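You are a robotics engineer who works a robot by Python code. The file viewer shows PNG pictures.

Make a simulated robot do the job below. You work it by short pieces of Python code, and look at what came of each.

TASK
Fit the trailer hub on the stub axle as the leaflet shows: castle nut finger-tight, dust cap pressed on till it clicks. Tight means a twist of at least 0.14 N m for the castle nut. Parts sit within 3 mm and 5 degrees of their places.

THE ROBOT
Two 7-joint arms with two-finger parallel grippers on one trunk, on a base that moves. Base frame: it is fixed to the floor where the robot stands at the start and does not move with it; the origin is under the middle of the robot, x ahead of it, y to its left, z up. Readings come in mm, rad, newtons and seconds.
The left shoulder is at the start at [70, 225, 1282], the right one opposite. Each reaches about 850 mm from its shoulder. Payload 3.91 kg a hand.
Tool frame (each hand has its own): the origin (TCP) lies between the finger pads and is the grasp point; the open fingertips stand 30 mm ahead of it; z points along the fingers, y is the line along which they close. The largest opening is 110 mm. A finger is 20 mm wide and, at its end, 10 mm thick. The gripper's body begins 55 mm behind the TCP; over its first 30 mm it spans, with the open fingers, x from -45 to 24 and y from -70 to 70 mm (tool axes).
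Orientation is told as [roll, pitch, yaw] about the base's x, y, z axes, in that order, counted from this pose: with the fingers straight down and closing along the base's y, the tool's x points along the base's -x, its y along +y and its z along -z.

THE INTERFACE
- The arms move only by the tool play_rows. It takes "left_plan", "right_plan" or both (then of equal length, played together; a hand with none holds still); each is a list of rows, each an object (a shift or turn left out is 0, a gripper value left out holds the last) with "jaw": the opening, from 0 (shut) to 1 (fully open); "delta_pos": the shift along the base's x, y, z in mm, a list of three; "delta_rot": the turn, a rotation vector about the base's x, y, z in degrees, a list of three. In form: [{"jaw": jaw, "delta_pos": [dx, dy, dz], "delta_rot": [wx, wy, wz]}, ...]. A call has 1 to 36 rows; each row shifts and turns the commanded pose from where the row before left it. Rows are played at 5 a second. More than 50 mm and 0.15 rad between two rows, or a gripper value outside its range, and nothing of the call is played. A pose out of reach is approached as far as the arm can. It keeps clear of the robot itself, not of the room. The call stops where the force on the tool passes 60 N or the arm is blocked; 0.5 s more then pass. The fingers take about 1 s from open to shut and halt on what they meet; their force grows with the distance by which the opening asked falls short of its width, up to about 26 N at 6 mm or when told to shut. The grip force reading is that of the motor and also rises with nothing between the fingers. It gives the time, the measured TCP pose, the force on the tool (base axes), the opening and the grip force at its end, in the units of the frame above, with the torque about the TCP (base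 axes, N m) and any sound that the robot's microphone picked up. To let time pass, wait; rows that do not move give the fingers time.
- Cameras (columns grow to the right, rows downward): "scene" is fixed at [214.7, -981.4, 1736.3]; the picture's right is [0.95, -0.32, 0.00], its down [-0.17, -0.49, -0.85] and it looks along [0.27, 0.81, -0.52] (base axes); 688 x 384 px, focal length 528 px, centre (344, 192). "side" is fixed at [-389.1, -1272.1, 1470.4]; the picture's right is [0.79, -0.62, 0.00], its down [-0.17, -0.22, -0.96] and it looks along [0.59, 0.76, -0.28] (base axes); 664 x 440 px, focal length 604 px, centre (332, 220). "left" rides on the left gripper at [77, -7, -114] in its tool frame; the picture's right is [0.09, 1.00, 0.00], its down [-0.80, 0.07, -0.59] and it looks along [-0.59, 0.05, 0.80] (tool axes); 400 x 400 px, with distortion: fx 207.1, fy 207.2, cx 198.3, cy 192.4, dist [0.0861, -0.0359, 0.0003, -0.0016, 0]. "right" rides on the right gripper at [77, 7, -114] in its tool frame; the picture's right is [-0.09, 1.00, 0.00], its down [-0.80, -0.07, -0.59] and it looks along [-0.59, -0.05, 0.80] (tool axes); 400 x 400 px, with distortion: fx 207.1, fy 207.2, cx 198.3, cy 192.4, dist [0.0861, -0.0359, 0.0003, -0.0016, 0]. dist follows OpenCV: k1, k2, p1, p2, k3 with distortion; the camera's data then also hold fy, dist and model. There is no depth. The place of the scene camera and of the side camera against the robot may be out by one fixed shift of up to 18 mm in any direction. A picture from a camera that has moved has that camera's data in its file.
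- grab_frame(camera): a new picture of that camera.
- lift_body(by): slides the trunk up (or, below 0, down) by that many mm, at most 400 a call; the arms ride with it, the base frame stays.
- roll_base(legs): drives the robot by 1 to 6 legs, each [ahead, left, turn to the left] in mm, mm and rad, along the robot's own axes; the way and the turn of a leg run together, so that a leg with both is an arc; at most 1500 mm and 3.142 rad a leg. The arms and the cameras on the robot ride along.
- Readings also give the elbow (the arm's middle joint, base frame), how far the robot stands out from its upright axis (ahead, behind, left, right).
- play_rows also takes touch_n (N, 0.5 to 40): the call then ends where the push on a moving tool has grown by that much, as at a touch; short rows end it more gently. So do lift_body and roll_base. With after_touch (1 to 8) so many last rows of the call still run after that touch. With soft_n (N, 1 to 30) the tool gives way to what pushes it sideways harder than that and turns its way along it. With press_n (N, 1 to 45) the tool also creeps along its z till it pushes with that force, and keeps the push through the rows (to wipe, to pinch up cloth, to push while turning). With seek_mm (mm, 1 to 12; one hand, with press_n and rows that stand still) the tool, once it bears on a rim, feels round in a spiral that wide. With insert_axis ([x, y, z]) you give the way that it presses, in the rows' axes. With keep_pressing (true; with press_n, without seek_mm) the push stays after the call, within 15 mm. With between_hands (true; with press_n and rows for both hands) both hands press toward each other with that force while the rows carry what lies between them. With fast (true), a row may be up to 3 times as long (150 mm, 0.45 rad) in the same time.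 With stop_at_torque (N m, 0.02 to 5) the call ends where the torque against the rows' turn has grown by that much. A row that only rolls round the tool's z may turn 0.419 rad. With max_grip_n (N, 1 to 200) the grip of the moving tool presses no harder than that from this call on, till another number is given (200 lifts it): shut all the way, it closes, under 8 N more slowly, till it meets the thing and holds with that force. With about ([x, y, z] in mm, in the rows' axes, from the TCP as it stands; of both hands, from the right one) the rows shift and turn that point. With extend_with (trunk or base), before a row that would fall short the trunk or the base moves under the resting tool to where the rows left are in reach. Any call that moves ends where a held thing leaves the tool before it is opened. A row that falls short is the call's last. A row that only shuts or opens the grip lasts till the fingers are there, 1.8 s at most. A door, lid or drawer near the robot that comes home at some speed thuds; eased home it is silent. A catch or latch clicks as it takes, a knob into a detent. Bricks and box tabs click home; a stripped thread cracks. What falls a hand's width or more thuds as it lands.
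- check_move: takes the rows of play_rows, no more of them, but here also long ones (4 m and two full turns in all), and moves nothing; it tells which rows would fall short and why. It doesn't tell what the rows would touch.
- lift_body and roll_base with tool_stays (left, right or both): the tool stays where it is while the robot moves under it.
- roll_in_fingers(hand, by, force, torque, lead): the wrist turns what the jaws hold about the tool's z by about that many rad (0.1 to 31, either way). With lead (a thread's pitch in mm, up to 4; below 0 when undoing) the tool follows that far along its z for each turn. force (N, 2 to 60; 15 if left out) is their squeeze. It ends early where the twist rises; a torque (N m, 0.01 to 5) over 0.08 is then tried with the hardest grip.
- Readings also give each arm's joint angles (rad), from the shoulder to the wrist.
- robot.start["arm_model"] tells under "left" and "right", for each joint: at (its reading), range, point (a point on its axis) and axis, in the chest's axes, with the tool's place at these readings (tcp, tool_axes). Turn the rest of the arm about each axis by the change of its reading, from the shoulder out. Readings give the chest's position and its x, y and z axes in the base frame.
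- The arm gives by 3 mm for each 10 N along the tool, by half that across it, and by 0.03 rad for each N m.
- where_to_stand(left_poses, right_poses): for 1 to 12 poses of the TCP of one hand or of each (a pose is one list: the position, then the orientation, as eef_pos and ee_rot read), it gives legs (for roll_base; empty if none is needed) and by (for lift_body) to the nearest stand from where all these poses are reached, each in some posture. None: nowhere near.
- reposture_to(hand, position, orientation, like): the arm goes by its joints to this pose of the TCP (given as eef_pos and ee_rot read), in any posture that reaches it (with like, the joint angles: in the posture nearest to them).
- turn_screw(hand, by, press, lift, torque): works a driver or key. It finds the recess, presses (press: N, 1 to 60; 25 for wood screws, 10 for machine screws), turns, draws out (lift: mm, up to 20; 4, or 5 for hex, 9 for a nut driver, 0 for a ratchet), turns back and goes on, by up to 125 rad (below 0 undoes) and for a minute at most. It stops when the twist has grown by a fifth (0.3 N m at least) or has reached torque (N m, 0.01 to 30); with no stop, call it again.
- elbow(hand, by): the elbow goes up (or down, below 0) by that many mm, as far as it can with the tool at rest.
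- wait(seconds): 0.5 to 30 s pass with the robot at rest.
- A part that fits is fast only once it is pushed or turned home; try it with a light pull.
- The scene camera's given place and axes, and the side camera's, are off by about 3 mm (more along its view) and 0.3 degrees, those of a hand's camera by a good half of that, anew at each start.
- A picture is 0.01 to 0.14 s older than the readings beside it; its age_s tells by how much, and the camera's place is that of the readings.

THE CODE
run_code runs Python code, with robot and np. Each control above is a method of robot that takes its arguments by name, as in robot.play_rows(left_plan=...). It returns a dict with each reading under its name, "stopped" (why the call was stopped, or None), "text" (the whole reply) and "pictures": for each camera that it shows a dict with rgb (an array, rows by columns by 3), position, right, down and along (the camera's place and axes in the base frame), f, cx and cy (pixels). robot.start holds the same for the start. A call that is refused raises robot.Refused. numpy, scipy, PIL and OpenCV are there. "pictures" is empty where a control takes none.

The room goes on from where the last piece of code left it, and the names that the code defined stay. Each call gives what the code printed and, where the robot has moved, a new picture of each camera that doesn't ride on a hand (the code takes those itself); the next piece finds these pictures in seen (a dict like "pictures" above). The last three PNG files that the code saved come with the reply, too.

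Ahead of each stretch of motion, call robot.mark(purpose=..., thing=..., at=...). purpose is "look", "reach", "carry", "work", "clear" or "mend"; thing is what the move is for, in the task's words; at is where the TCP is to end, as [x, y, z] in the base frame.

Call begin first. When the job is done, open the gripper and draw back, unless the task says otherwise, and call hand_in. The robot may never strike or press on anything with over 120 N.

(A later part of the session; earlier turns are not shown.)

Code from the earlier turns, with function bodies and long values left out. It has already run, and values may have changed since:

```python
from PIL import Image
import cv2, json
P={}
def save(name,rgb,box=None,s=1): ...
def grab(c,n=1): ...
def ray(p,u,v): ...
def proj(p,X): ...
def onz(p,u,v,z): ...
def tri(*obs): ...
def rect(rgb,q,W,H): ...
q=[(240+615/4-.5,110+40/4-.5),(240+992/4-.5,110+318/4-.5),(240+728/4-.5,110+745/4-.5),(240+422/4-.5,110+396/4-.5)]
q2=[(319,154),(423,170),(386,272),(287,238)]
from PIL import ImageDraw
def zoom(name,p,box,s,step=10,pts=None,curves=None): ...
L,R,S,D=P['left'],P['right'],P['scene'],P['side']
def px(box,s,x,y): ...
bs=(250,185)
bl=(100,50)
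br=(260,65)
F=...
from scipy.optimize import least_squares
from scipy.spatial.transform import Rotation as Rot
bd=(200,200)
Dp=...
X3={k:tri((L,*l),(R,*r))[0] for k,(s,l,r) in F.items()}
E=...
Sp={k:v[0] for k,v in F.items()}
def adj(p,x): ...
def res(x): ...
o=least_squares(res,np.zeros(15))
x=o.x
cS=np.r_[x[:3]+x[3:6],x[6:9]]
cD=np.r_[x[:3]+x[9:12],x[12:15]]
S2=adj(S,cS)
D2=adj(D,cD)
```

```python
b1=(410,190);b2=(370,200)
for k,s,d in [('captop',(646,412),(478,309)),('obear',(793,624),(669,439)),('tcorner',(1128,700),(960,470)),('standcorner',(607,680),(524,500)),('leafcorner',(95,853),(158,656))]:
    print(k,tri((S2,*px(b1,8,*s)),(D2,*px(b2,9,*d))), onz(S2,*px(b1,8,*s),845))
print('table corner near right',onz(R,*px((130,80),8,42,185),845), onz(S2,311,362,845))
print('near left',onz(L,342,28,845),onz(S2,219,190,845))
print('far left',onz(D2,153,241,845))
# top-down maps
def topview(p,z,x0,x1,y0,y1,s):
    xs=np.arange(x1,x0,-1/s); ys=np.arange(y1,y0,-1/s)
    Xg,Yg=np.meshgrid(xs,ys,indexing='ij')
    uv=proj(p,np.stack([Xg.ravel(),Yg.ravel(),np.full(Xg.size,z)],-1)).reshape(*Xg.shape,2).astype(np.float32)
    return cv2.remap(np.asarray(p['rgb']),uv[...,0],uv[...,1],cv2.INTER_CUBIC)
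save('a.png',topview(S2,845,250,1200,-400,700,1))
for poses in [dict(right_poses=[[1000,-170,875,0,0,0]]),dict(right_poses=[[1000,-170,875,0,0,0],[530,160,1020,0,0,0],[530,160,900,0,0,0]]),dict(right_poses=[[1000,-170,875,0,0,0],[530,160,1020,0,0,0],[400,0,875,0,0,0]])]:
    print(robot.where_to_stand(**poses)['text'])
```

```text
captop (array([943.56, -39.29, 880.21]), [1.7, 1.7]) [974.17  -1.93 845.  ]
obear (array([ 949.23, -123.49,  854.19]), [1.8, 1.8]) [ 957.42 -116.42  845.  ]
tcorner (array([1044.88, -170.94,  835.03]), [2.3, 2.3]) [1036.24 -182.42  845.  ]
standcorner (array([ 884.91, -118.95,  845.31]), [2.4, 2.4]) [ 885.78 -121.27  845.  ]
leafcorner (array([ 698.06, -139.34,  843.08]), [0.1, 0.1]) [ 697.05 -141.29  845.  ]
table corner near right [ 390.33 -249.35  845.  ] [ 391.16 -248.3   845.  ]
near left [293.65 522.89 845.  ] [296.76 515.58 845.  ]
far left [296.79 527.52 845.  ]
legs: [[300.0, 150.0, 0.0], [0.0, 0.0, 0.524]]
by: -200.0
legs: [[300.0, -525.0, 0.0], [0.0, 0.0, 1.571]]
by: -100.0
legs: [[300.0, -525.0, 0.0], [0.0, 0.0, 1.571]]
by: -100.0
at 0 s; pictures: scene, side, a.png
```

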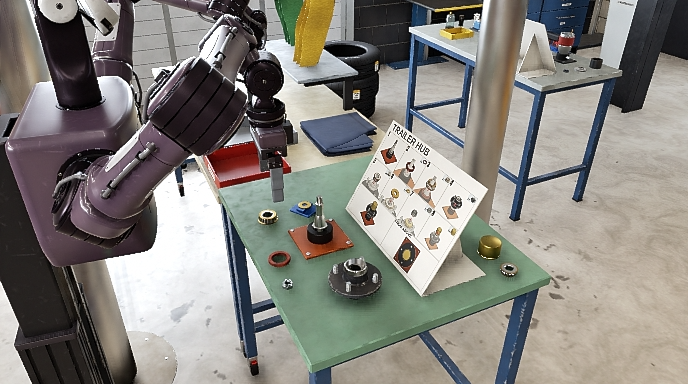

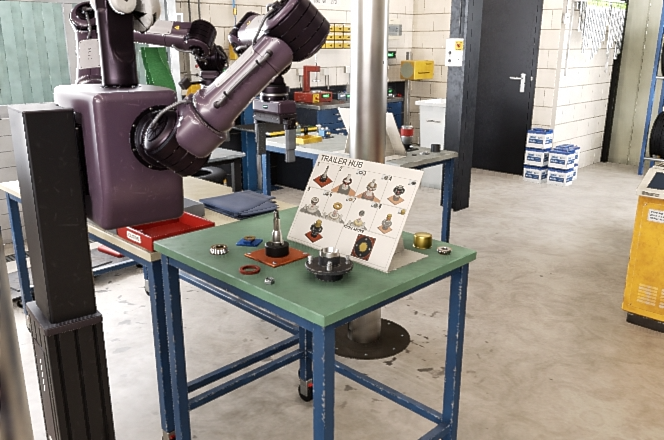

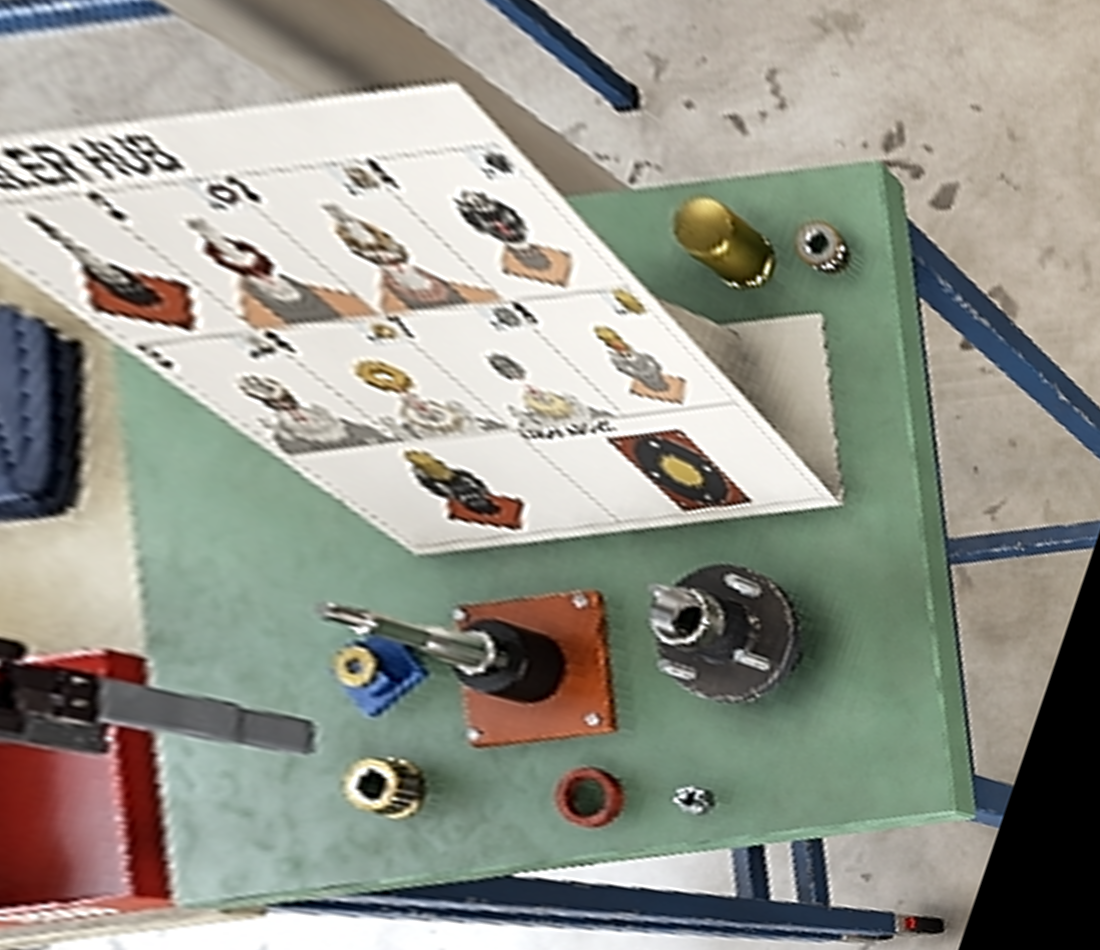

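```python
def circ(c,r,z,n=60):
    t=np.linspace(0,2*np.pi,n,endpoint=False)
    return np.stack([c[0]+r*np.cos(t),c[1]+r*np.sin(t),np.full(n,z)],-1)
def overlay(name,cams,circles,center,half,size=560,n=60):
    ims=[]
    for p in cams:
        uv=proj(p,center)[0]; dist=(np.array(center)-p['position'])@p['along']
        h=int(np.ceil(half*p['f']/dist))
        box=(int(uv[0])-h,int(uv[1])-h,int(uv[0])+h,int(uv[1])+h)
        ims.append(zoom(None,p,box,size/(2*h),step=10,curves=[proj(p,circ(*c,n=n)) for c in circles]).resize((size,size)))
    W=Image.new('RGB',(size*min(2,len(ims)),size*((len(ims)+1)//2)))
    for i,im in enumerate(ims): W.paste(im,((i%2)*size,(i//2)*size))
    W.save(name)
b3=onz(L,*px(bl,8,609,887),857.5); b4=onz(L,*px(bl,8,240,893),857.5)
print(b3,b4,(X3['bolt_nr']+X3['bolt_nl']+b3+b4)/4)
A=(529.7,158.8)
overlay('a.png',[S2,D2,L,R],[(A,34,851),(A,34,881),(A,19,889),(A,15,910),(A,9.5,960),(A,7.5,982)],[*A,915],85,n=40)
ib=tri((L,*px(bl,8,911,330)),(S2,*px(bs,8,141,234)),(D2,*px(bd,7,135,325)));print(ib)
overlay('b.png',[S2,D2,L,R],[(ib[0][:2],27,846),(ib[0][:2],23,862),(ib[0][:2],15,862)],ib[0],45,n=30)
H=(554,-64.5)
overlay('c.png',[S2,D2,L,R],[(H,34,845),(H,62,882),(H,29,882),(H,26,919),(H,22,919)],[*H,885],85,n=40)
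```

```text
[581.49 224.56 857.5 ] [594.84 106.12 857.5 ] [529.41 158.31 857.58]
(array([411.31, 299.97, 864.79]), [1.2, 0.6, 1.4])
at 0 s; pictures: a.png, b.png, c.png
```

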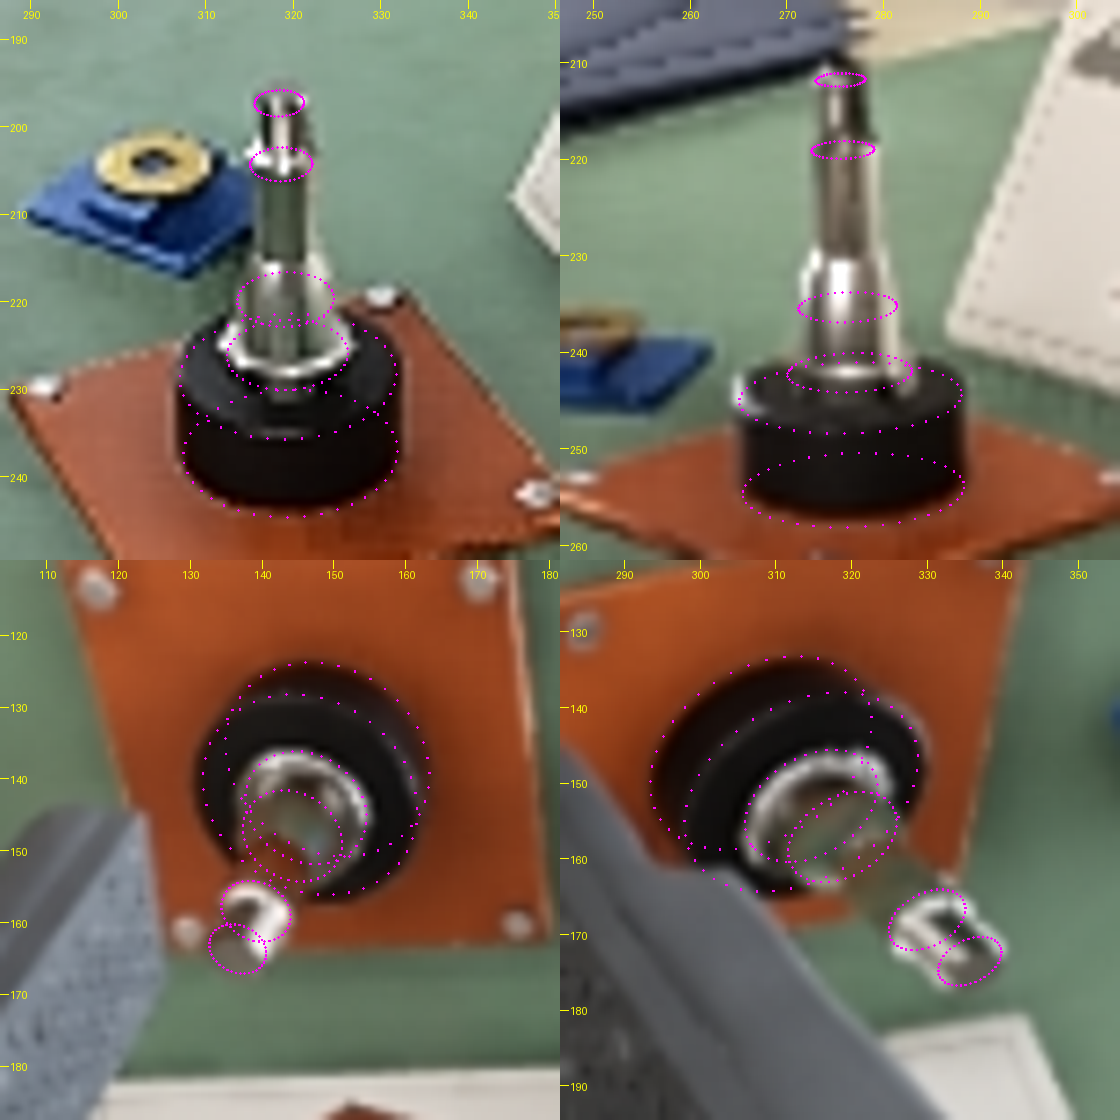

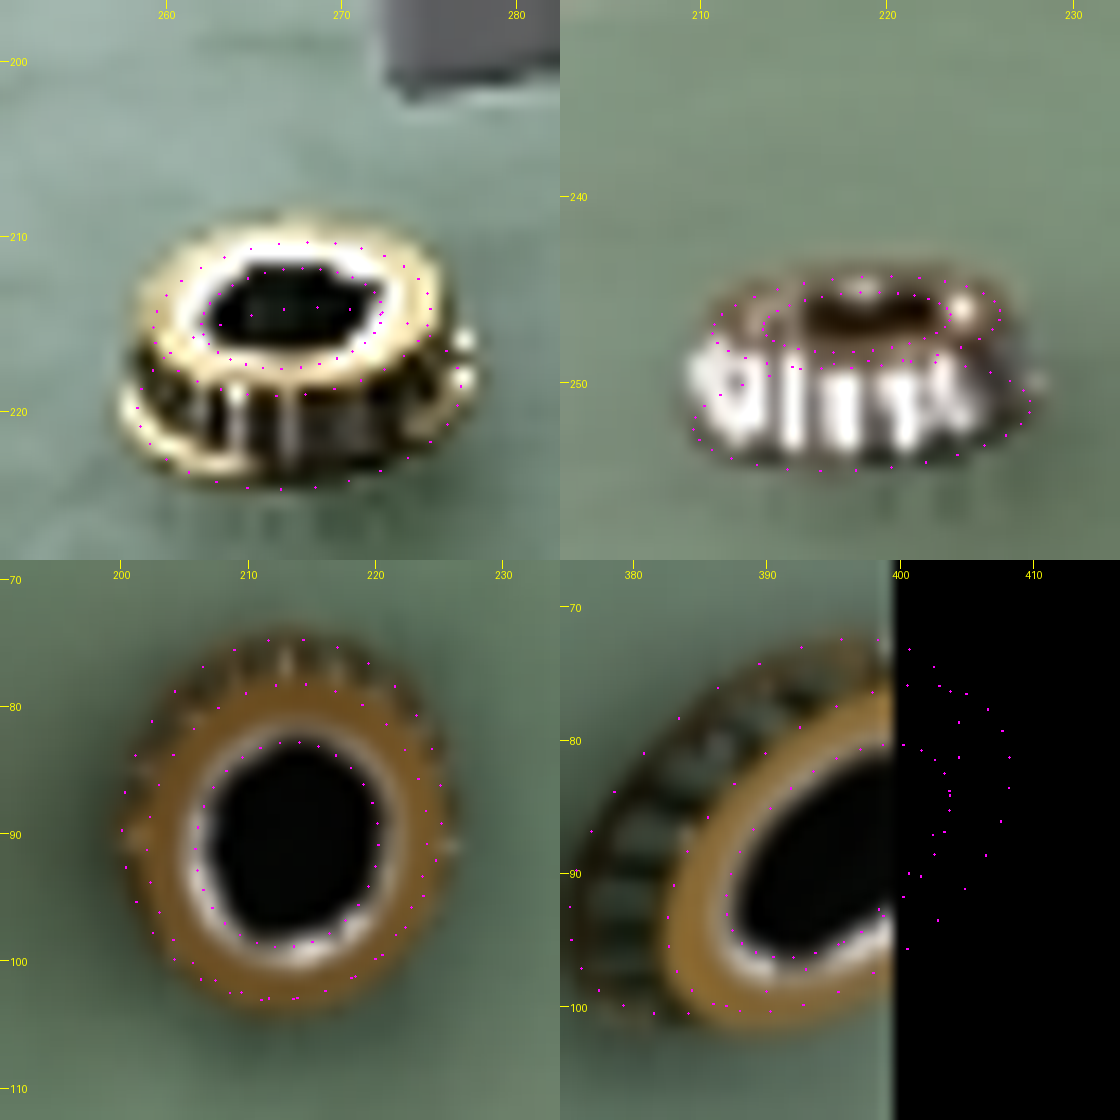

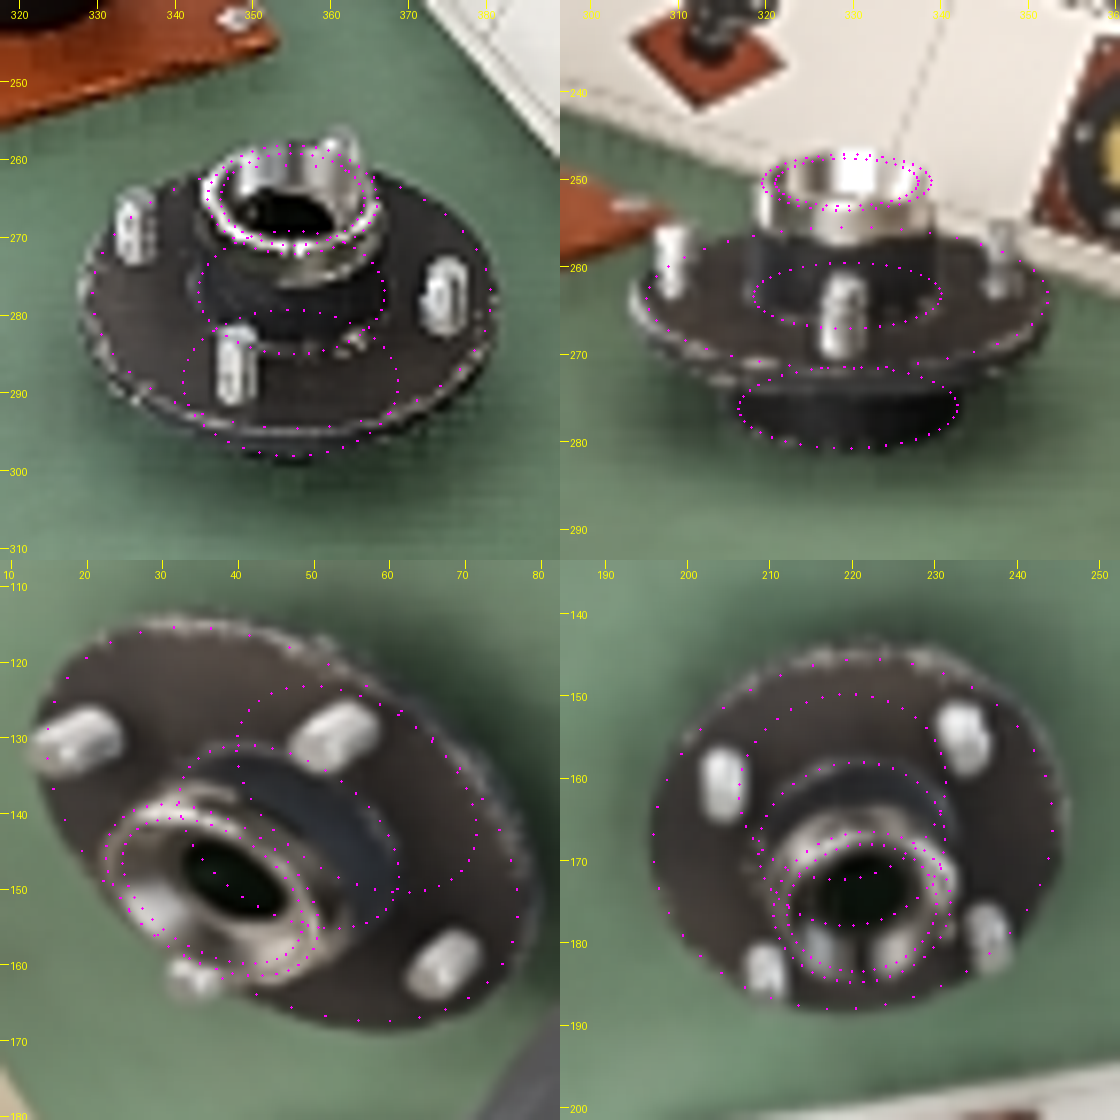

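```python
R0=np.diag([-1.,1,-1])
def ORI(yaw=0,tilt=0):  # degrees; tilt leans the body away from the camera side
    return Rot.from_euler('xyz',[0,tilt,yaw],degrees=True)
def toolM(rot): return rot.as_matrix()@R0
AM=robot.start['arm_model']
def fk(h,qq):
    m=AM[h]; T=np.eye(4); pts=[]
    for i in range(7):
        a=np.array(m['axis'][i]);a/=np.linalg.norm(a);p=np.array(m['point'][i])
        pts.append(T[:3,:3]@p+T[:3,3])
        Rm=Rot.from_rotvec(a*(qq[i]-m['at'][i])).as_matrix()
        Ti=np.eye(4);Ti[:3,:3]=Rm;Ti[:3,3]=p-Rm@p;T=T@Ti
    return T[:3,:3]@m['tcp']+T[:3,3],T[:3,:3]@np.array(m['tool_axes']).T,np.array(pts)
def ik(h,pos,rot,stand,q0=None):
    bx,by,hd,cz=stand; C=Rot.from_euler('z',hd,degrees=True).as_matrix(); o=np.array([bx,by,cz])+C@[4,0,0]
    p=C.T@(np.array(pos)-o); M=C.T@toolM(rot); rg=np.array(AM[h]['range']); mid=rg.mean(1); half=(rg[:,1]-rg[:,0])/2
    q0=np.clip(np.array(AM[h]['at'] if q0 is None else q0),rg[:,0]+.01,rg[:,1]-.01)
    def f(qq):
        t,Mm,_=fk(h,qq)
        return np.r_[t-p,300*Rot.from_matrix(Mm@M.T).as_rotvec(),1.0*((qq-mid)/half)**3,0.2*(qq-q0)]
    s=least_squares(f,q0,bounds=(rg[:,0],rg[:,1]))
    return s.x,np.linalg.norm(s.fun[:6]),(C@fk(h,s.x)[2].T).T+o
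tests=[('left','seal',(415,104,877),ORI(0,29)),('left','seal hi',(543,159,1030),ORI(0,29)),('left','seal lo',(543,159,912),ORI(0,29)),('left','ib',(424,300,882),ORI(0,29)),
('right','hub',(554,-64,918),ORI(6)),('right','hub hi',(530,159,1070),ORI(52)),('right','hub lo',(530,159,955),ORI(52)),('left','washer',(526,313,892),ORI(-60)),('left','nut',(399,-2,878),ORI(-30)),('left','stub',(530,159,1000),ORI(-30))]
for stand in [(0,0,0,1281),(0,0,0,1180),(80,60,7,1281),(80,60,7,1200)]:
    print(stand)
    for h,n,p,r in tests:
        qq,e,pts=ik(h,p,r,stand); print('  ',h,n,qq,round(e,1),'elbow',pts[3].round())
def pose(p,r): return [*map(float,p),*map(float,r.as_euler('xyz'))]
print(robot.where_to_stand(left_poses=[pose(p,r) for h,n,p,r in tests if h=='left'],right_poses=[pose(p,r) for h,n,p,r in tests if h=='right'])['text'])
for z in [100,200,300]: print(z,[onz(R,u,v,z).round() for u,v in [(171,2),(205,24),(235,21),(262,0)]],[onz(L,u,v,z).round() for u,v in [(114,1),(153,9),(170,0)]])
```

```text
(0, 0, 0, 1281)
   left seal [-1.15  2.57  0.67  1.91 -0.81  0.53  2.85] 115.5 elbow [ 312.  377. 1373.]
   left seal hi [-1.15  2.57  0.96  1.51 -1.33  0.7   2.44] 103.0 elbow [ 312.  374. 1378.]
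   left seal lo [-1.15  2.57  0.7   1.62 -0.93  0.64  2.6 ] 135.7 elbow [ 312.  377. 1374.]
   left ib [-1.15  2.57  0.39  1.65 -0.85  0.66  2.47] 45.4 elbow [ 311.  381. 1369.]
   right hub [ 1.59  0.18 -1.99  1.16 -1.2   0.18  2.48] 0.0 elbow [ 369. -261. 1280.]
   right hub hi [ 1.88 -0.4  -2.    0.8  -1.31  0.59  1.89] 21.0 elbow [ 328.  -92. 1357.]
   right hub lo [ 1.51 -0.4  -1.78  0.62 -1.37  0.12  1.7 ] 23.5 elbow [ 338.  -91. 1261.]
   left washer [-1.15  2.57  0.39  1.55 -0.61  0.35  1.47] 14.9 elbow [ 311.  381. 1370.]
   left nut [-1.15  2.57  0.79  2.15 -0.71  0.01  2.49] 137.9 elbow [ 312.  376. 1375.]
   left stub [-1.15  2.57  0.93  1.68 -1.08  0.29  2.13] 28.3 elbow [ 312.  374. 1377.]
(0, 0, 0, 1180)
   left seal [-1.15  2.57  0.91  1.86 -1.1   0.65  2.81] 71.0 elbow [ 312.  374. 1276.]
   left seal hi [-1.07  2.57  1.05  1.49 -1.47  0.77  2.41] 105.2 elbow [ 303.  373. 1299.]
   left seal lo [-1.15  2.57  0.92  1.53 -1.27  0.7   2.47] 105.9 elbow [ 312.  374. 1276.]
   left ib [-1.14  2.57  0.61  1.52 -1.29  0.76  2.25] 0.0 elbow [ 311.  378. 1274.]
   right hub [ 1.88  0.19 -2.08  1.3  -1.21  0.41  2.58] 0.0 elbow [ 357. -264. 1261.]
   right hub hi [ 2.31 -0.4  -2.33  1.03 -0.78  1.09  2.33] 25.7 elbow [ 279.  -95. 1353.]
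   right hub lo [ 1.83 -0.4  -1.97  0.77 -1.34  0.52  1.86] 20.7 elbow [ 332.  -92. 1243.]
   left washer [-1.01  2.47  0.57  1.58 -0.94  0.42  1.35] 0.0 elbow [ 283.  403. 1295.]
   left nut [-1.15  2.57  1.06  2.14 -0.97  0.13  2.58] 95.2 elbow [ 312.  373. 1279.]
   left stub [-1.15  2.57  1.23  1.58 -1.44  0.35  2.02] 12.1 elbow [ 312.  372. 1282.]
(80, 60, 7, 1281)
   left seal [-1.15  2.57  0.79  2.13 -0.77  0.43  2.98] 159.1 elbow [ 344.  471. 1375.]
   left seal hi [-1.15  2.57  1.09  1.8  -1.22  0.67  2.71] 125.7 elbow [ 344.  468. 1380.]
   left seal lo [-1.15  2.57  0.84  1.86 -0.91  0.55  2.76] 161.3 elbow [ 344.  470. 1376.]
   left ib [-1.15  2.57  0.56  1.91 -0.89  0.5   2.62] 61.5 elbow [ 343.  474. 1372.]
   right hub [ 1.63  0.7  -1.99  1.77 -1.19 -0.02  2.65] 0.0 elbow [ 439. -303. 1289.]
   right hub hi [ 2.08  0.01 -2.03  1.55 -1.13  0.52  2.33] 0.0 elbow [ 439. -108. 1420.]
   right hub lo [ 1.75 -0.   -2.02  1.45 -1.14  0.24  2.25] 0.0 elbow [ 469. -101. 1328.]
   left washer [-1.15  2.57  0.59  1.83 -0.72  0.16  1.56] 31.3 elbow [ 343.  474. 1372.]
   left nut [-1.15  2.57  0.88  2.33 -0.68 -0.04  2.53] 201.8 elbow [ 344.  470. 1377.]
   left stub [-1.15  2.57  1.06  1.98 -1.04  0.2   2.31] 70.4 elbow [ 344.  468. 1380.]
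(80, 60, 7, 1200)
   left seal [-1.15  2.57  0.97  2.11 -0.95  0.55  3.  ] 122.5 elbow [ 344.  469. 1297.]
   left seal hi [-1.15  2.57  1.28  1.75 -1.45  0.72  2.65] 117.5 elbow [ 344.  467. 1303.]
   left seal lo [-1.15  2.57  1.01  1.82 -1.11  0.63  2.73] 134.0 elbow [ 344.  469. 1298.]
   left ib [-1.15  2.57  0.77  1.86 -1.17  0.61  2.57] 20.4 elbow [ 344.  471. 1294.]
   right hub [ 1.92  0.69 -2.09  1.88 -1.22  0.17  2.73] 0.0 elbow [ 427. -305. 1275.]
   right hub hi [ 2.29  0.   -2.03  1.53 -1.14  0.73  2.31] 0.0 elbow [ 405. -110. 1391.]
   right hub lo [ 1.99  0.01 -2.03  1.54 -1.13  0.43  2.31] 0.0 elbow [ 451. -106. 1314.]
   left washer [-1.09  2.56  0.75  1.82 -0.96  0.26  1.56] 0.0 elbow [ 337.  472. 1308.]
   left nut [-1.15  2.57  1.09  2.34 -0.85  0.06  2.65] 168.9 elbow [ 344.  468. 1299.]
   left stub [-1.15  2.57  1.29  1.93 -1.28  0.3   2.3 ] 54.8 elbow [ 344.  467. 1303.]
legs: [[150.0, 75.0, 0.0]]
by: 0.0
100 [array([ 165., -205.,  100.]), array([250., -62., 100.]), array([252.,  74., 100.]), array([194., 189., 100.])] [array([ 247., -109.,  100.]), array([256.,  57., 100.]), array([220., 131., 100.])]
200 [array([ 175., -196.,  200.]), array([252., -65., 200.]), array([254.,  60., 200.]), array([201., 166., 200.])] [array([253., -79., 200.]), array([262.,  73., 200.]), array([229., 141., 200.])]
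300 [array([ 184., -187.,  300.]), array([255., -68., 300.]), array([257.,  47., 300.]), array([208., 143., 300.])] [array([259., -49., 300.]), array([267.,  90., 300.]), array([237., 152., 300.])]
at 0 s; pictures: scene, side
```

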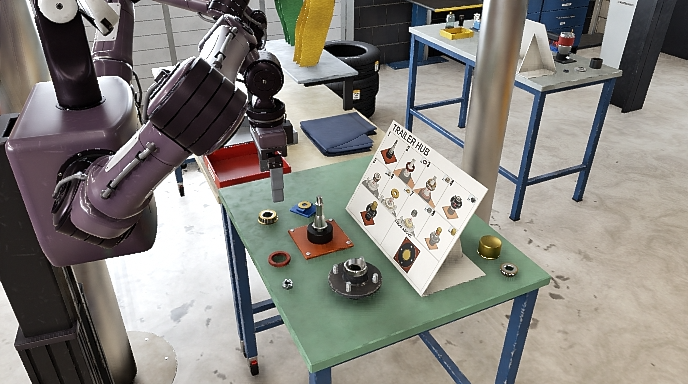

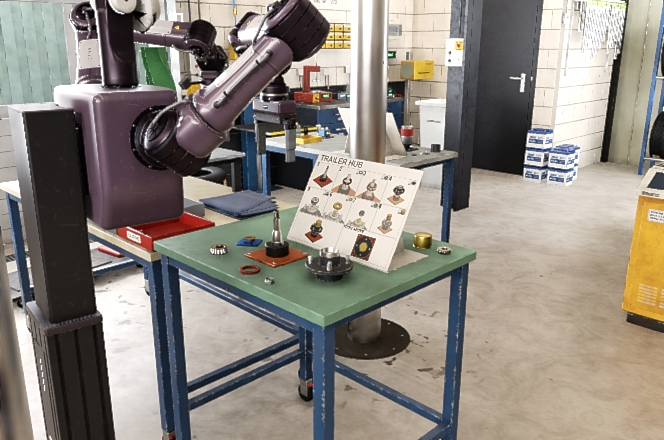

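```python
def tcp_for(c,rot,off): return np.array(c,float)-toolM(rot)@np.array(off,float)
print('ridge',[onz(L,*px(bl,8,*p),862).round(1) for p in [(825,708),(895,664),(980,797)]], 'base',[onz(L,*px(bl,8,*p),851).round(1) for p in [(757,722),(950,597),(1048,750),(862,868)]])
for stand in [(100,130,7,1281),(100,180,7,1281)]:
    print(stand)
    for yaw in [30,70,110]:
        r=ORI(yaw,29)
        for n,c in [('seal',(401,104,851)),('hi',(530,159,1000)),('lo',(530,159,886)),('ib',(411,300,857))]:
            qq,e,pts=ik('right',tcp_for(c,r,(-5,0,29)),r,stand); print('  ',yaw,n,qq,round(e,1),'elbow',pts[3].round())
    for n,p,r in [('hub',(554,-64,918),ORI(96)),('hub hi',(530,159,1070),ORI(52)),('hub lo',(530,159,955),ORI(52)),('washer',(526,313,892),ORI(30)),('nut',(399,-2,878),ORI(60)),('stub',(530,159,1000),ORI(90))]:
        qq,e,pts=ik('right',p,r,stand); print('  ',n,qq,round(e,1),'elbow',pts[3].round())
```

```text
ridge [array([513.5, 288.3, 862. ]), array([498.4, 307.6, 862. ]), array([537.8, 339.2, 862. ])] base [array([524.1, 268.5, 851. ]), array([481.2, 322.3, 851. ]), array([525.4, 359.7, 851. ]), array([570.6, 306.5, 851. ])]
(100, 130, 7, 1281)
   30 seal [ 1.6   0.11 -2.17  1.67 -1.2   0.43  2.67] 0.0 elbow [ 497.  -65. 1279.]
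   30 hi [ 2.02 -0.21 -2.4   1.27 -1.2   1.11  2.39] 0.0 elbow [ 453.   23. 1395.]
   30 lo [ 1.68 -0.24 -2.4   1.05 -1.24  0.9   2.33] 0.0 elbow [ 473.   33. 1300.]
   30 ib [ 1.39 -0.4  -1.96  0.93 -1.47  0.47  2.49] 23.7 elbow [ 442.   80. 1228.]
   70 seal [ 1.68 -0.17 -2.26  1.69 -1.25  0.36  2.22] 0.0 elbow [ 479.   17. 1301.]
   70 hi [ 2.1  -0.38 -2.41  1.33 -1.26  0.95  1.83] 0.0 elbow [ 423.   68. 1407.]
   70 lo [ 1.71 -0.39 -2.42  1.09 -1.34  0.69  1.78] 0.0 elbow [ 452.   72. 1306.]
   70 ib [ 1.47 -0.4  -2.    1.16 -1.47  0.29  2.03] 65.8 elbow [ 446.   80. 1248.]
   110 seal [ 1.69 -0.31 -2.27  1.83 -1.32  0.09  1.83] 0.0 elbow [ 463.   53. 1304.]
   110 hi [ 2.16 -0.33 -2.24  1.58 -1.28  0.55  1.42] 0.0 elbow [ 421.   54. 1426.]
   110 lo [ 1.75 -0.34 -2.29  1.38 -1.35  0.26  1.39] 0.0 elbow [ 457.   61. 1320.]
   110 ib [ 1.49 -0.4  -2.01  1.33 -1.47 -0.01  1.52] 77.2 elbow [ 446.   80. 1252.]
   hub [ 1.68  0.93 -2.05  1.89 -1.18 -0.06  0.96] 0.0 elbow [ 418. -289. 1293.]
   hub hi [ 2.13  0.24 -2.04  1.83 -1.12  0.44  2.35] 0.0 elbow [ 457. -108. 1431.]
   hub lo [ 1.79  0.23 -2.05  1.74 -1.12  0.15  2.28] 0.0 elbow [ 492.  -99. 1339.]
   washer [ 1.46 -0.27 -1.9   1.03 -1.26  0.06  2.5 ] 0.0 elbow [ 464.   47. 1243.]
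   nut [ 1.45  0.83 -2.05  2.26 -1.17 -0.41  2.01] 0.0 elbow [ 433. -268. 1247.]
   stub [ 1.96  0.22 -2.08  1.8  -1.08  0.28  1.67] 0.0 elbow [ 479.  -99. 1385.]
(100, 180, 7, 1281)
   30 seal [ 1.62  0.25 -2.21  1.79 -1.19  0.37  2.62] 0.0 elbow [ 497.  -59. 1284.]
   30 hi [ 2.05 -0.05 -2.38  1.42 -1.21  1.01  2.37] 0.0 elbow [ 463.   27. 1406.]
   30 lo [ 1.71 -0.07 -2.36  1.22 -1.24  0.78  2.32] 0.0 elbow [ 488.   34. 1311.]
   30 ib [ 1.54 -0.37 -2.18  1.11 -1.27  0.68  2.61] 0.0 elbow [ 453.  121. 1263.]
   70 seal [ 1.7  -0.04 -2.3   1.83 -1.22  0.28  2.22] 0.0 elbow [ 490.   27. 1308.]
   70 hi [ 2.12 -0.22 -2.38  1.51 -1.25  0.84  1.85] 0.0 elbow [ 439.   73. 1422.]
   70 lo [ 1.76 -0.22 -2.39  1.31 -1.3   0.58  1.83] 0.0 elbow [ 472.   78. 1323.]
   70 ib [ 1.51 -0.4  -2.08  1.2  -1.47  0.36  2.04] 32.9 elbow [ 447.  129. 1257.]
   110 seal [ 1.72 -0.2  -2.32  1.98 -1.28  0.    1.86] 0.0 elbow [ 476.   72. 1312.]
   110 hi [ 2.19 -0.19 -2.27  1.76 -1.24  0.47  1.45] 0.0 elbow [ 431.   65. 1441.]
   110 lo [ 1.8  -0.2  -2.32  1.57 -1.29  0.19  1.44] 0.0 elbow [ 471.   74. 1336.]
   110 ib [ 1.54 -0.4  -2.07  1.42 -1.47  0.06  1.59] 46.9 elbow [ 448.  130. 1265.]
   hub [ 1.65  1.08 -2.01  1.89 -1.21 -0.08  0.8 ] 0.0 elbow [ 385. -270. 1286.]
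   hub hi [ 2.15  0.39 -2.07  1.95 -1.14  0.41  2.29] 0.0 elbow [ 449. -105. 1430.]
   hub lo [ 1.81  0.38 -2.07  1.85 -1.12  0.11  2.22] 0.0 elbow [ 485.  -97. 1340.]
   washer [ 1.51 -0.1  -1.93  1.28 -1.21  0.04  2.56] 0.0 elbow [ 485.   48. 1256.]
   nut [ 1.34  1.09 -1.95  2.3  -1.19 -0.45  1.79] 0.0 elbow [ 377. -273. 1240.]
   stub [ 1.97  0.38 -2.1   1.91 -1.1   0.23  1.61] 0.0 elbow [ 473.  -97. 1384.]
at 0 s; pictures: none, as the robot has not moved
```

```python
from scipy.spatial.transform import Slerp
ST=robot.start; LOG=[]
def upd(r,h='right',full=False):
    global ST
    ST={**ST,**r}; LOG.append({k:v for k,v in r.items() if k!='pictures'})
    if full: print(r['text'])
    else:
        print('t',r.get('time'),h,'pos',np.array(ST[h+'_eef_pos']),'rpy',np.degrees(ST[h+'_ee_rot']),'F',ST[h+'_force'],'T',ST[h+'_torque'],'open',ST[h+'_opening'],'grip',ST[h+'_grip_force'],'stopped',r['stopped'])
        known=('time','left_','right_','trunk travel','robot x','stands out','chest ')
        for l in r['text'].split('\n'):
            if not l.startswith(known) or 'mean' in l: print('   |',l)
    return r
def cur(h): return np.array(ST[h+'_eef_pos'],float),Rot.from_euler('xyz',ST[h+'_ee_rot'])
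def mkrows(start,wps,v=45,w=0.14,blend=40,jaw=None,ramp=2.0,nmin=1):
    Ps=[np.array(start[0],float)]+[np.array(p,float) for p,_ in wps]
    Rs=[start[1]]
    for _,r in wps: Rs.append(Rs[-1] if r is None else r)
    n=len(Ps); V=[np.r_[Ps[i],i] for i in range(n)]
    pts=[V[0]]
    def line(a,b): return [a+(b-a)*t for t in np.linspace(0,1,40)[1:]]
    for i in range(1,n-1):
        l0=max(np.linalg.norm(Ps[i]-Ps[i-1]),1e-6);l1=max(np.linalg.norm(Ps[i+1]-Ps[i]),1e-6)
        bl_=blend[i-1] if hasattr(blend,'__len__') else blend
        b=min(bl_,l0*.5,l1*.5)
        a=V[i]+(V[i-1]-V[i])*b/l0; c=V[i]+(V[i+1]-V[i])*b/l1
        pts+=line(pts[-1],a); pts+=[(1-t)**2*a+2*t*(1-t)*V[i]+t*t*c for t in np.linspace(0,1,20)[1:]]
    pts+=line(pts[-1],V[-1]); pts=np.array(pts)
    sl=Slerp(np.arange(n),Rot.concatenate(Rs)); rr=sl(np.clip(pts[:,3],0,n-1))
    ds=np.maximum(np.linalg.norm(np.diff(pts[:,:3],axis=0),axis=1)/v,(rr[1:]*rr[:-1].inv()).magnitude()/w)+1e-9
    s=np.r_[0,np.cumsum(ds)]
    N=max(nmin,1)
    while True:
        k=np.arange(N)+1; wt=np.minimum(1,np.minimum(k,N+1-k)/(ramp+1))
        if wt.sum()>=s[-1]: break
        N+=1
    sk=np.r_[0,np.cumsum(wt)]/wt.sum()*s[-1]
    Q=np.stack([np.interp(sk,s,pts[:,j]) for j in range(4)],-1); rq=sl(np.clip(Q[:,3],0,n-1))
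    rows=[{'delta_pos':(Q[i+1,:3]-Q[i,:3]).tolist(),'delta_rot':np.degrees((rq[i+1]*rq[i].inv()).as_rotvec()).tolist()} for i in range(N)]
    if jaw is not None: rows[0]['jaw']=float(jaw/110)
    return rows
def go(h,wps,v=45,w=0.14,blend=40,jaw=None,ramp=2.0,check=False,still=0,**kw):
    rows=mkrows(cur(h),wps,v,w,blend,jaw,ramp)+[{'delta_pos':[0,0,0]}]*still
    if check:
        print(len(rows),'rows;',robot.check_move(**{h+'_plan':rows[:36]})['text']); return
    while rows:
        r=upd(robot.play_rows(**{h+'_plan':rows[:36]},**kw),h); rows=rows[36:]
        if r['stopped']: break
    return r
SH={}
def shot(name,h='right',n=5):
    p=grab(h,n); p['tcp'],p['rot']=cur(h) if h in('left','right') else (None,None); SH[name]=p; return p
robot.mark(purpose='reach',thing='seal ring',at=[471,120,1234])
r=upd(robot.roll_base(legs=[[110,174,0.12]]),full=True)
R1=shot('R1');L1=shot('L1','left')
save('a.png',R1['rgb'],None,2.5);save('b.png',L1['rgb'],None,2.5)
```

```text
time: 2.2
left_eef_pos: [461.7, 496.1, 1229.6]
left_ee_rot: [-0.001, 0.004, 0.121]
left_force: [0.4, 0.3, -0.2]
left_torque: [-0.01, -0.03, 0.01]
left_opening: 109.9
left_grip_force: 0.2
left_joint angles: [-0.208, 2.417, 0.578, 2.039, -1.318, 0.827, 2.498]
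left_elbow: [177.7, 608.9, 1504.6]
right_eef_pos: [468.1, 122.2, 1234.6]
right_ee_rot: [-0.001, 0.004, 0.123]
right_force: [-0.1, -0.6, -0.5]
right_torque: [-0.01, -0.01, 0.03]
right_opening: 110.0
right_grip_force: 0.1
right_joint angles: [2.482, 0.581, -1.808, 2.079, -1.461, 0.792, 3.018]
right_elbow: [374.0, -163.7, 1485.4]
trunk travel left (down, up): [-777.0, 163.0]
robot x, y, heading: [95.4, 181.4, 0.127]
stands out: [454.0, 265.0, 498.0, 440.0]
chest position: [99.9, 181.3, 1281.3]
chest axes: [[0.9925, 0.1224, -0.0038], [-0.1224, 0.9925, -0.0015], [0.0036, 0.002, 1.0]]
at 2 s; pictures: scene, side, a.png, b.png
```

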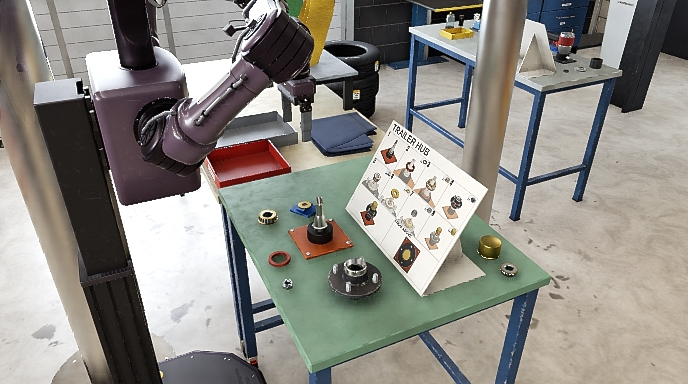

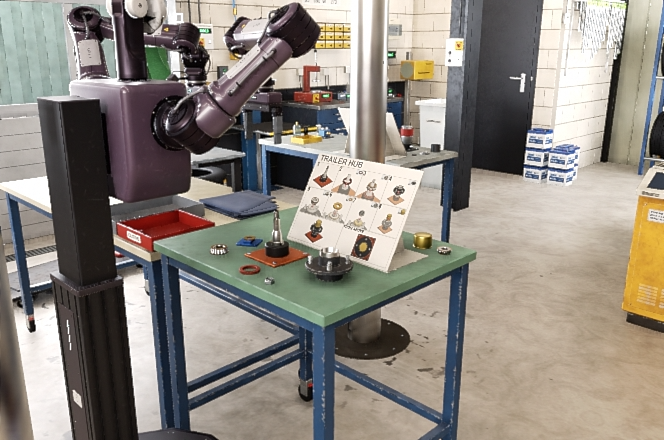

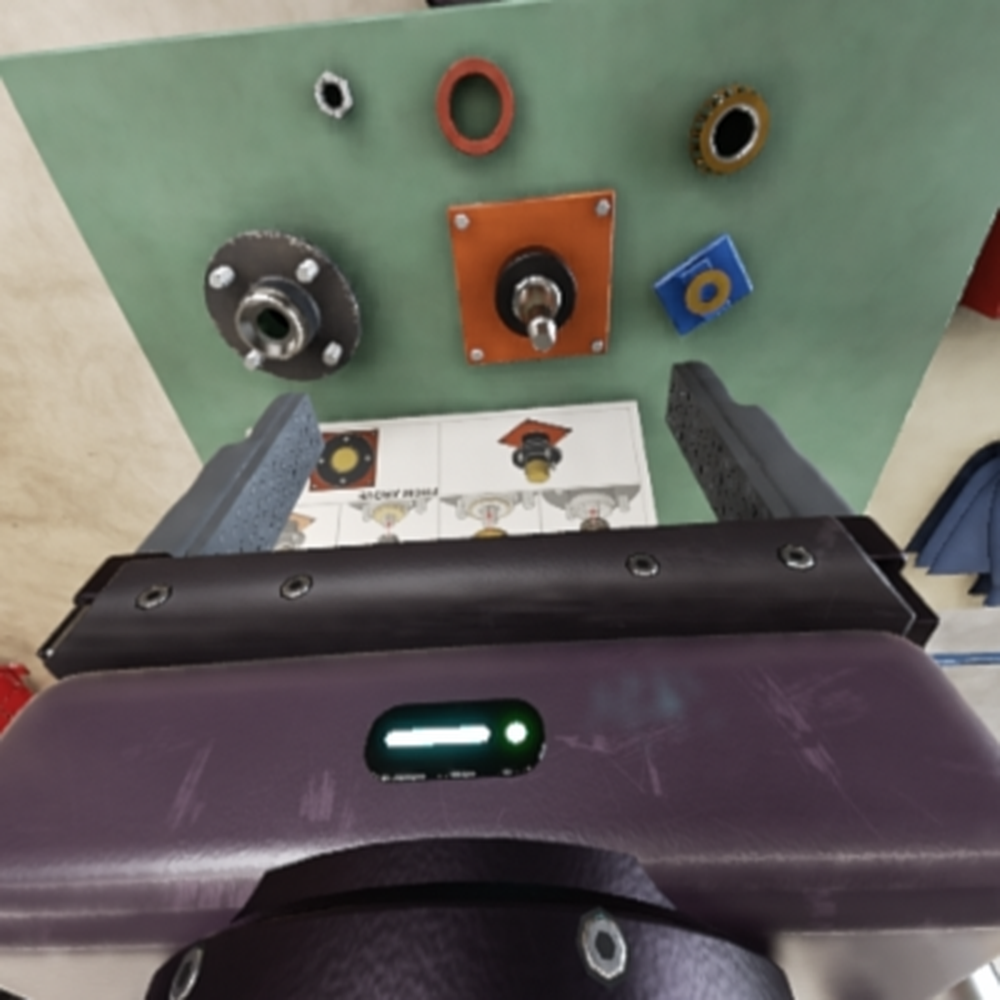

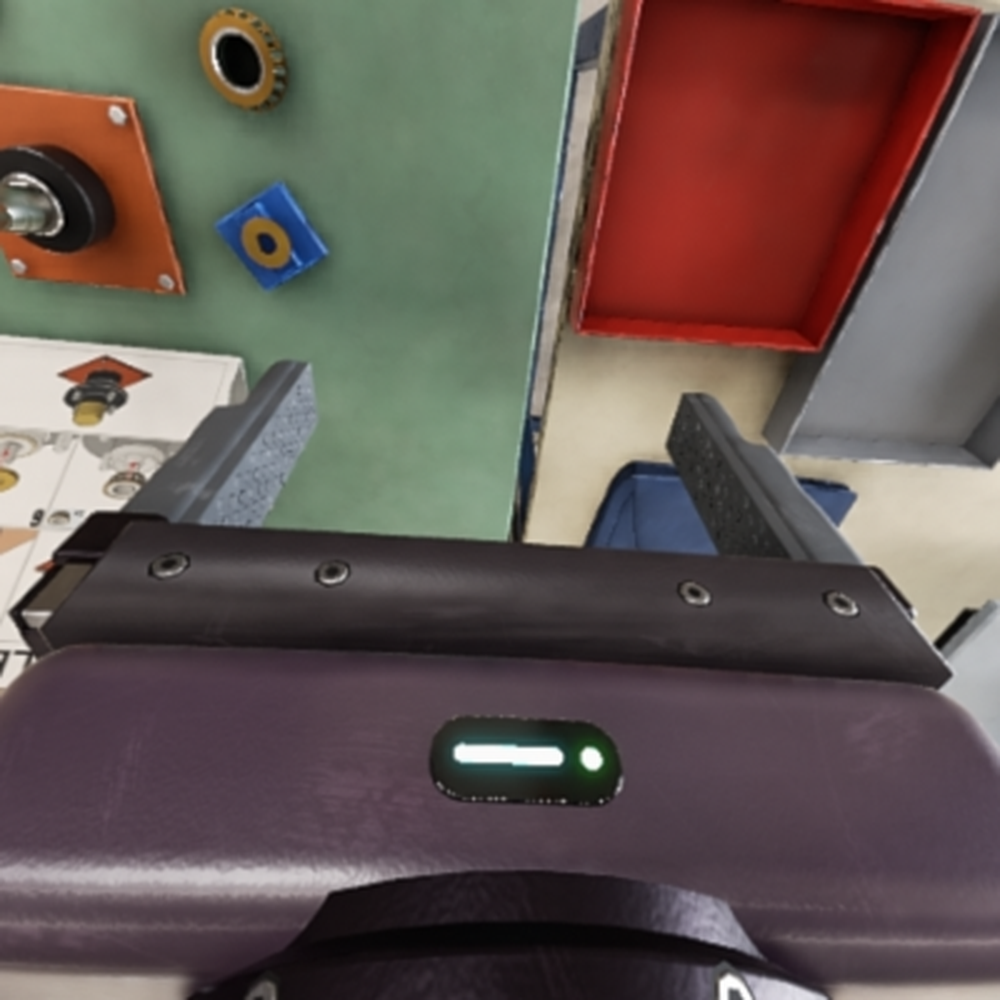

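```python
for k,p in {'bolt_nr':(461,220),'bolt_nl':(603,207),'seal':(475,106),'washer':(707,293),'tip':(543,342),'nut':(333,95),'hubtop':(270,327)}.items():
    u=px((0,0),2.5,*p); print(k,onz(R1,*u,X3[k][2]),X3[k])
SE=(401.1,103.6)
overlay('a.png',[S2,R1,L,R],[(SE,28,847),(SE,28,855),(SE,20,855)],[*SE,851],42,n=30)
rs=ORI(80,29)
pre=tcp_for((*SE,851+45),rs,(-5,0,29)); print(pre)
go('right',[(pre+[0,0,90],rs),(pre,rs)],jaw=76,check=True)
zoom('b.png',np.asarray(R1['rgb'])[::-1,::-1],(130,170,300,250),7,step=0)
```

```text
bolt_nr [477.45  91.35 857.23] [478.19  92.43 857.23]
bolt_nl [463.99 209.25 858.08] [463.14 210.12 858.08]
seal [401.96 102.71 854.58] [401.12 103.56 854.58]
washer [527.81 311.33 865.87] [526.09 313.33 865.87]
tip [531.24 157.11 983.2 ] [530.09 159.02 983.2 ]
nut [400.18  -1.94 857.51] [399.13  -2.26 857.51]
hubtop [552.99 -63.31 918.97] [553.99 -64.49 918.97]
[402.78 113.14 923.79]
14 rows; every row is in reach
at 2 s; pictures: scene, side, a.png, b.png
```

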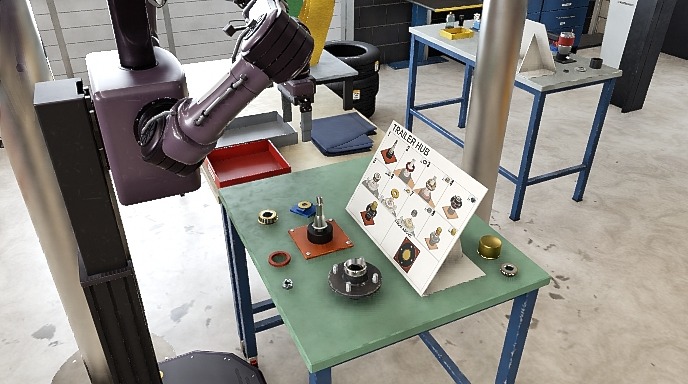

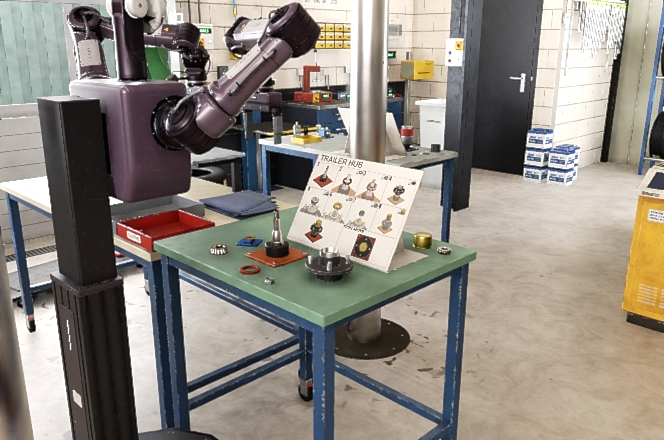

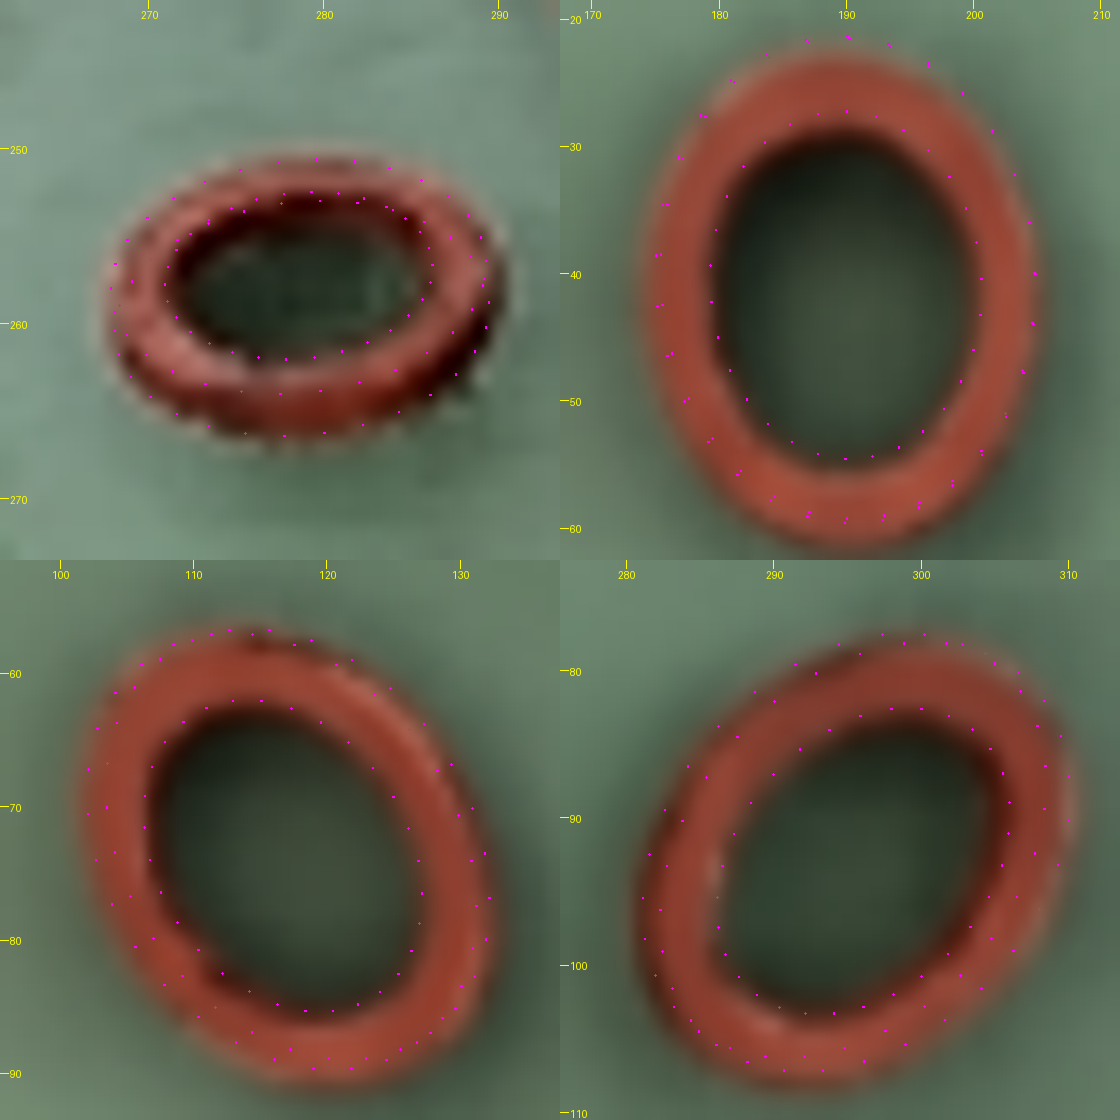

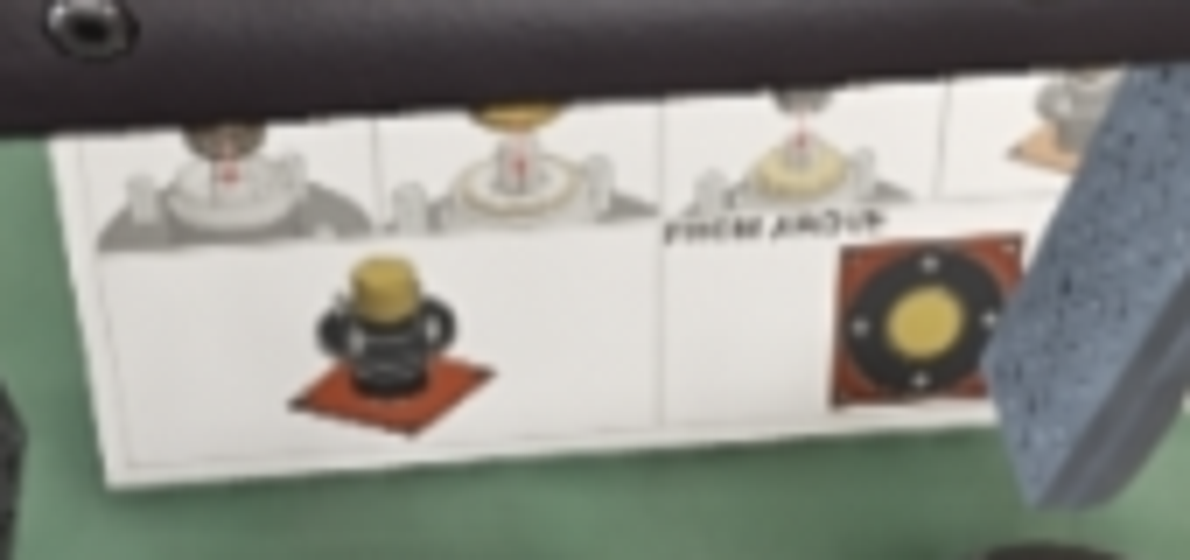

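```python
SE=(402.3,103.2)
pre=tcp_for((*SE,851+35),rs,(-5,0,29))
robot.mark(purpose='reach',thing='seal ring',at=(pre-[0,0,35]).tolist())
go('right',[(pre+[0,0,90],rs),(pre,rs)],jaw=76)
print(pre)
R2=shot('R2');L2=shot('L2','left')
save('a.png',R2['rgb'],None,2.5)
overlay('b.png',[R2],[(SE,28,847),(SE,28,855),(SE,20,855)],[*SE,851],60,n=60,size=900)
print(ST['right_joint angles'],ST['chest position'])
```

```text
t 5.5 right pos [403.4 112.6 912.9] rpy [ 0.11 28.93 79.98] F [-0.8, 0.2, -0.8] T [-0.02, -0.03, 0.0] open 76.5 grip 0.0 stopped None
   | right joints allow a turn about the tool's z of: [0.873, -2.094]
[403.98 112.74 913.79]
[1.878, -0.106, -2.32, 1.957, -1.152, 0.33, 2.176] [100.9, 182.8, 1281.7]
at 6 s; pictures: scene, side, a.png, b.png
```

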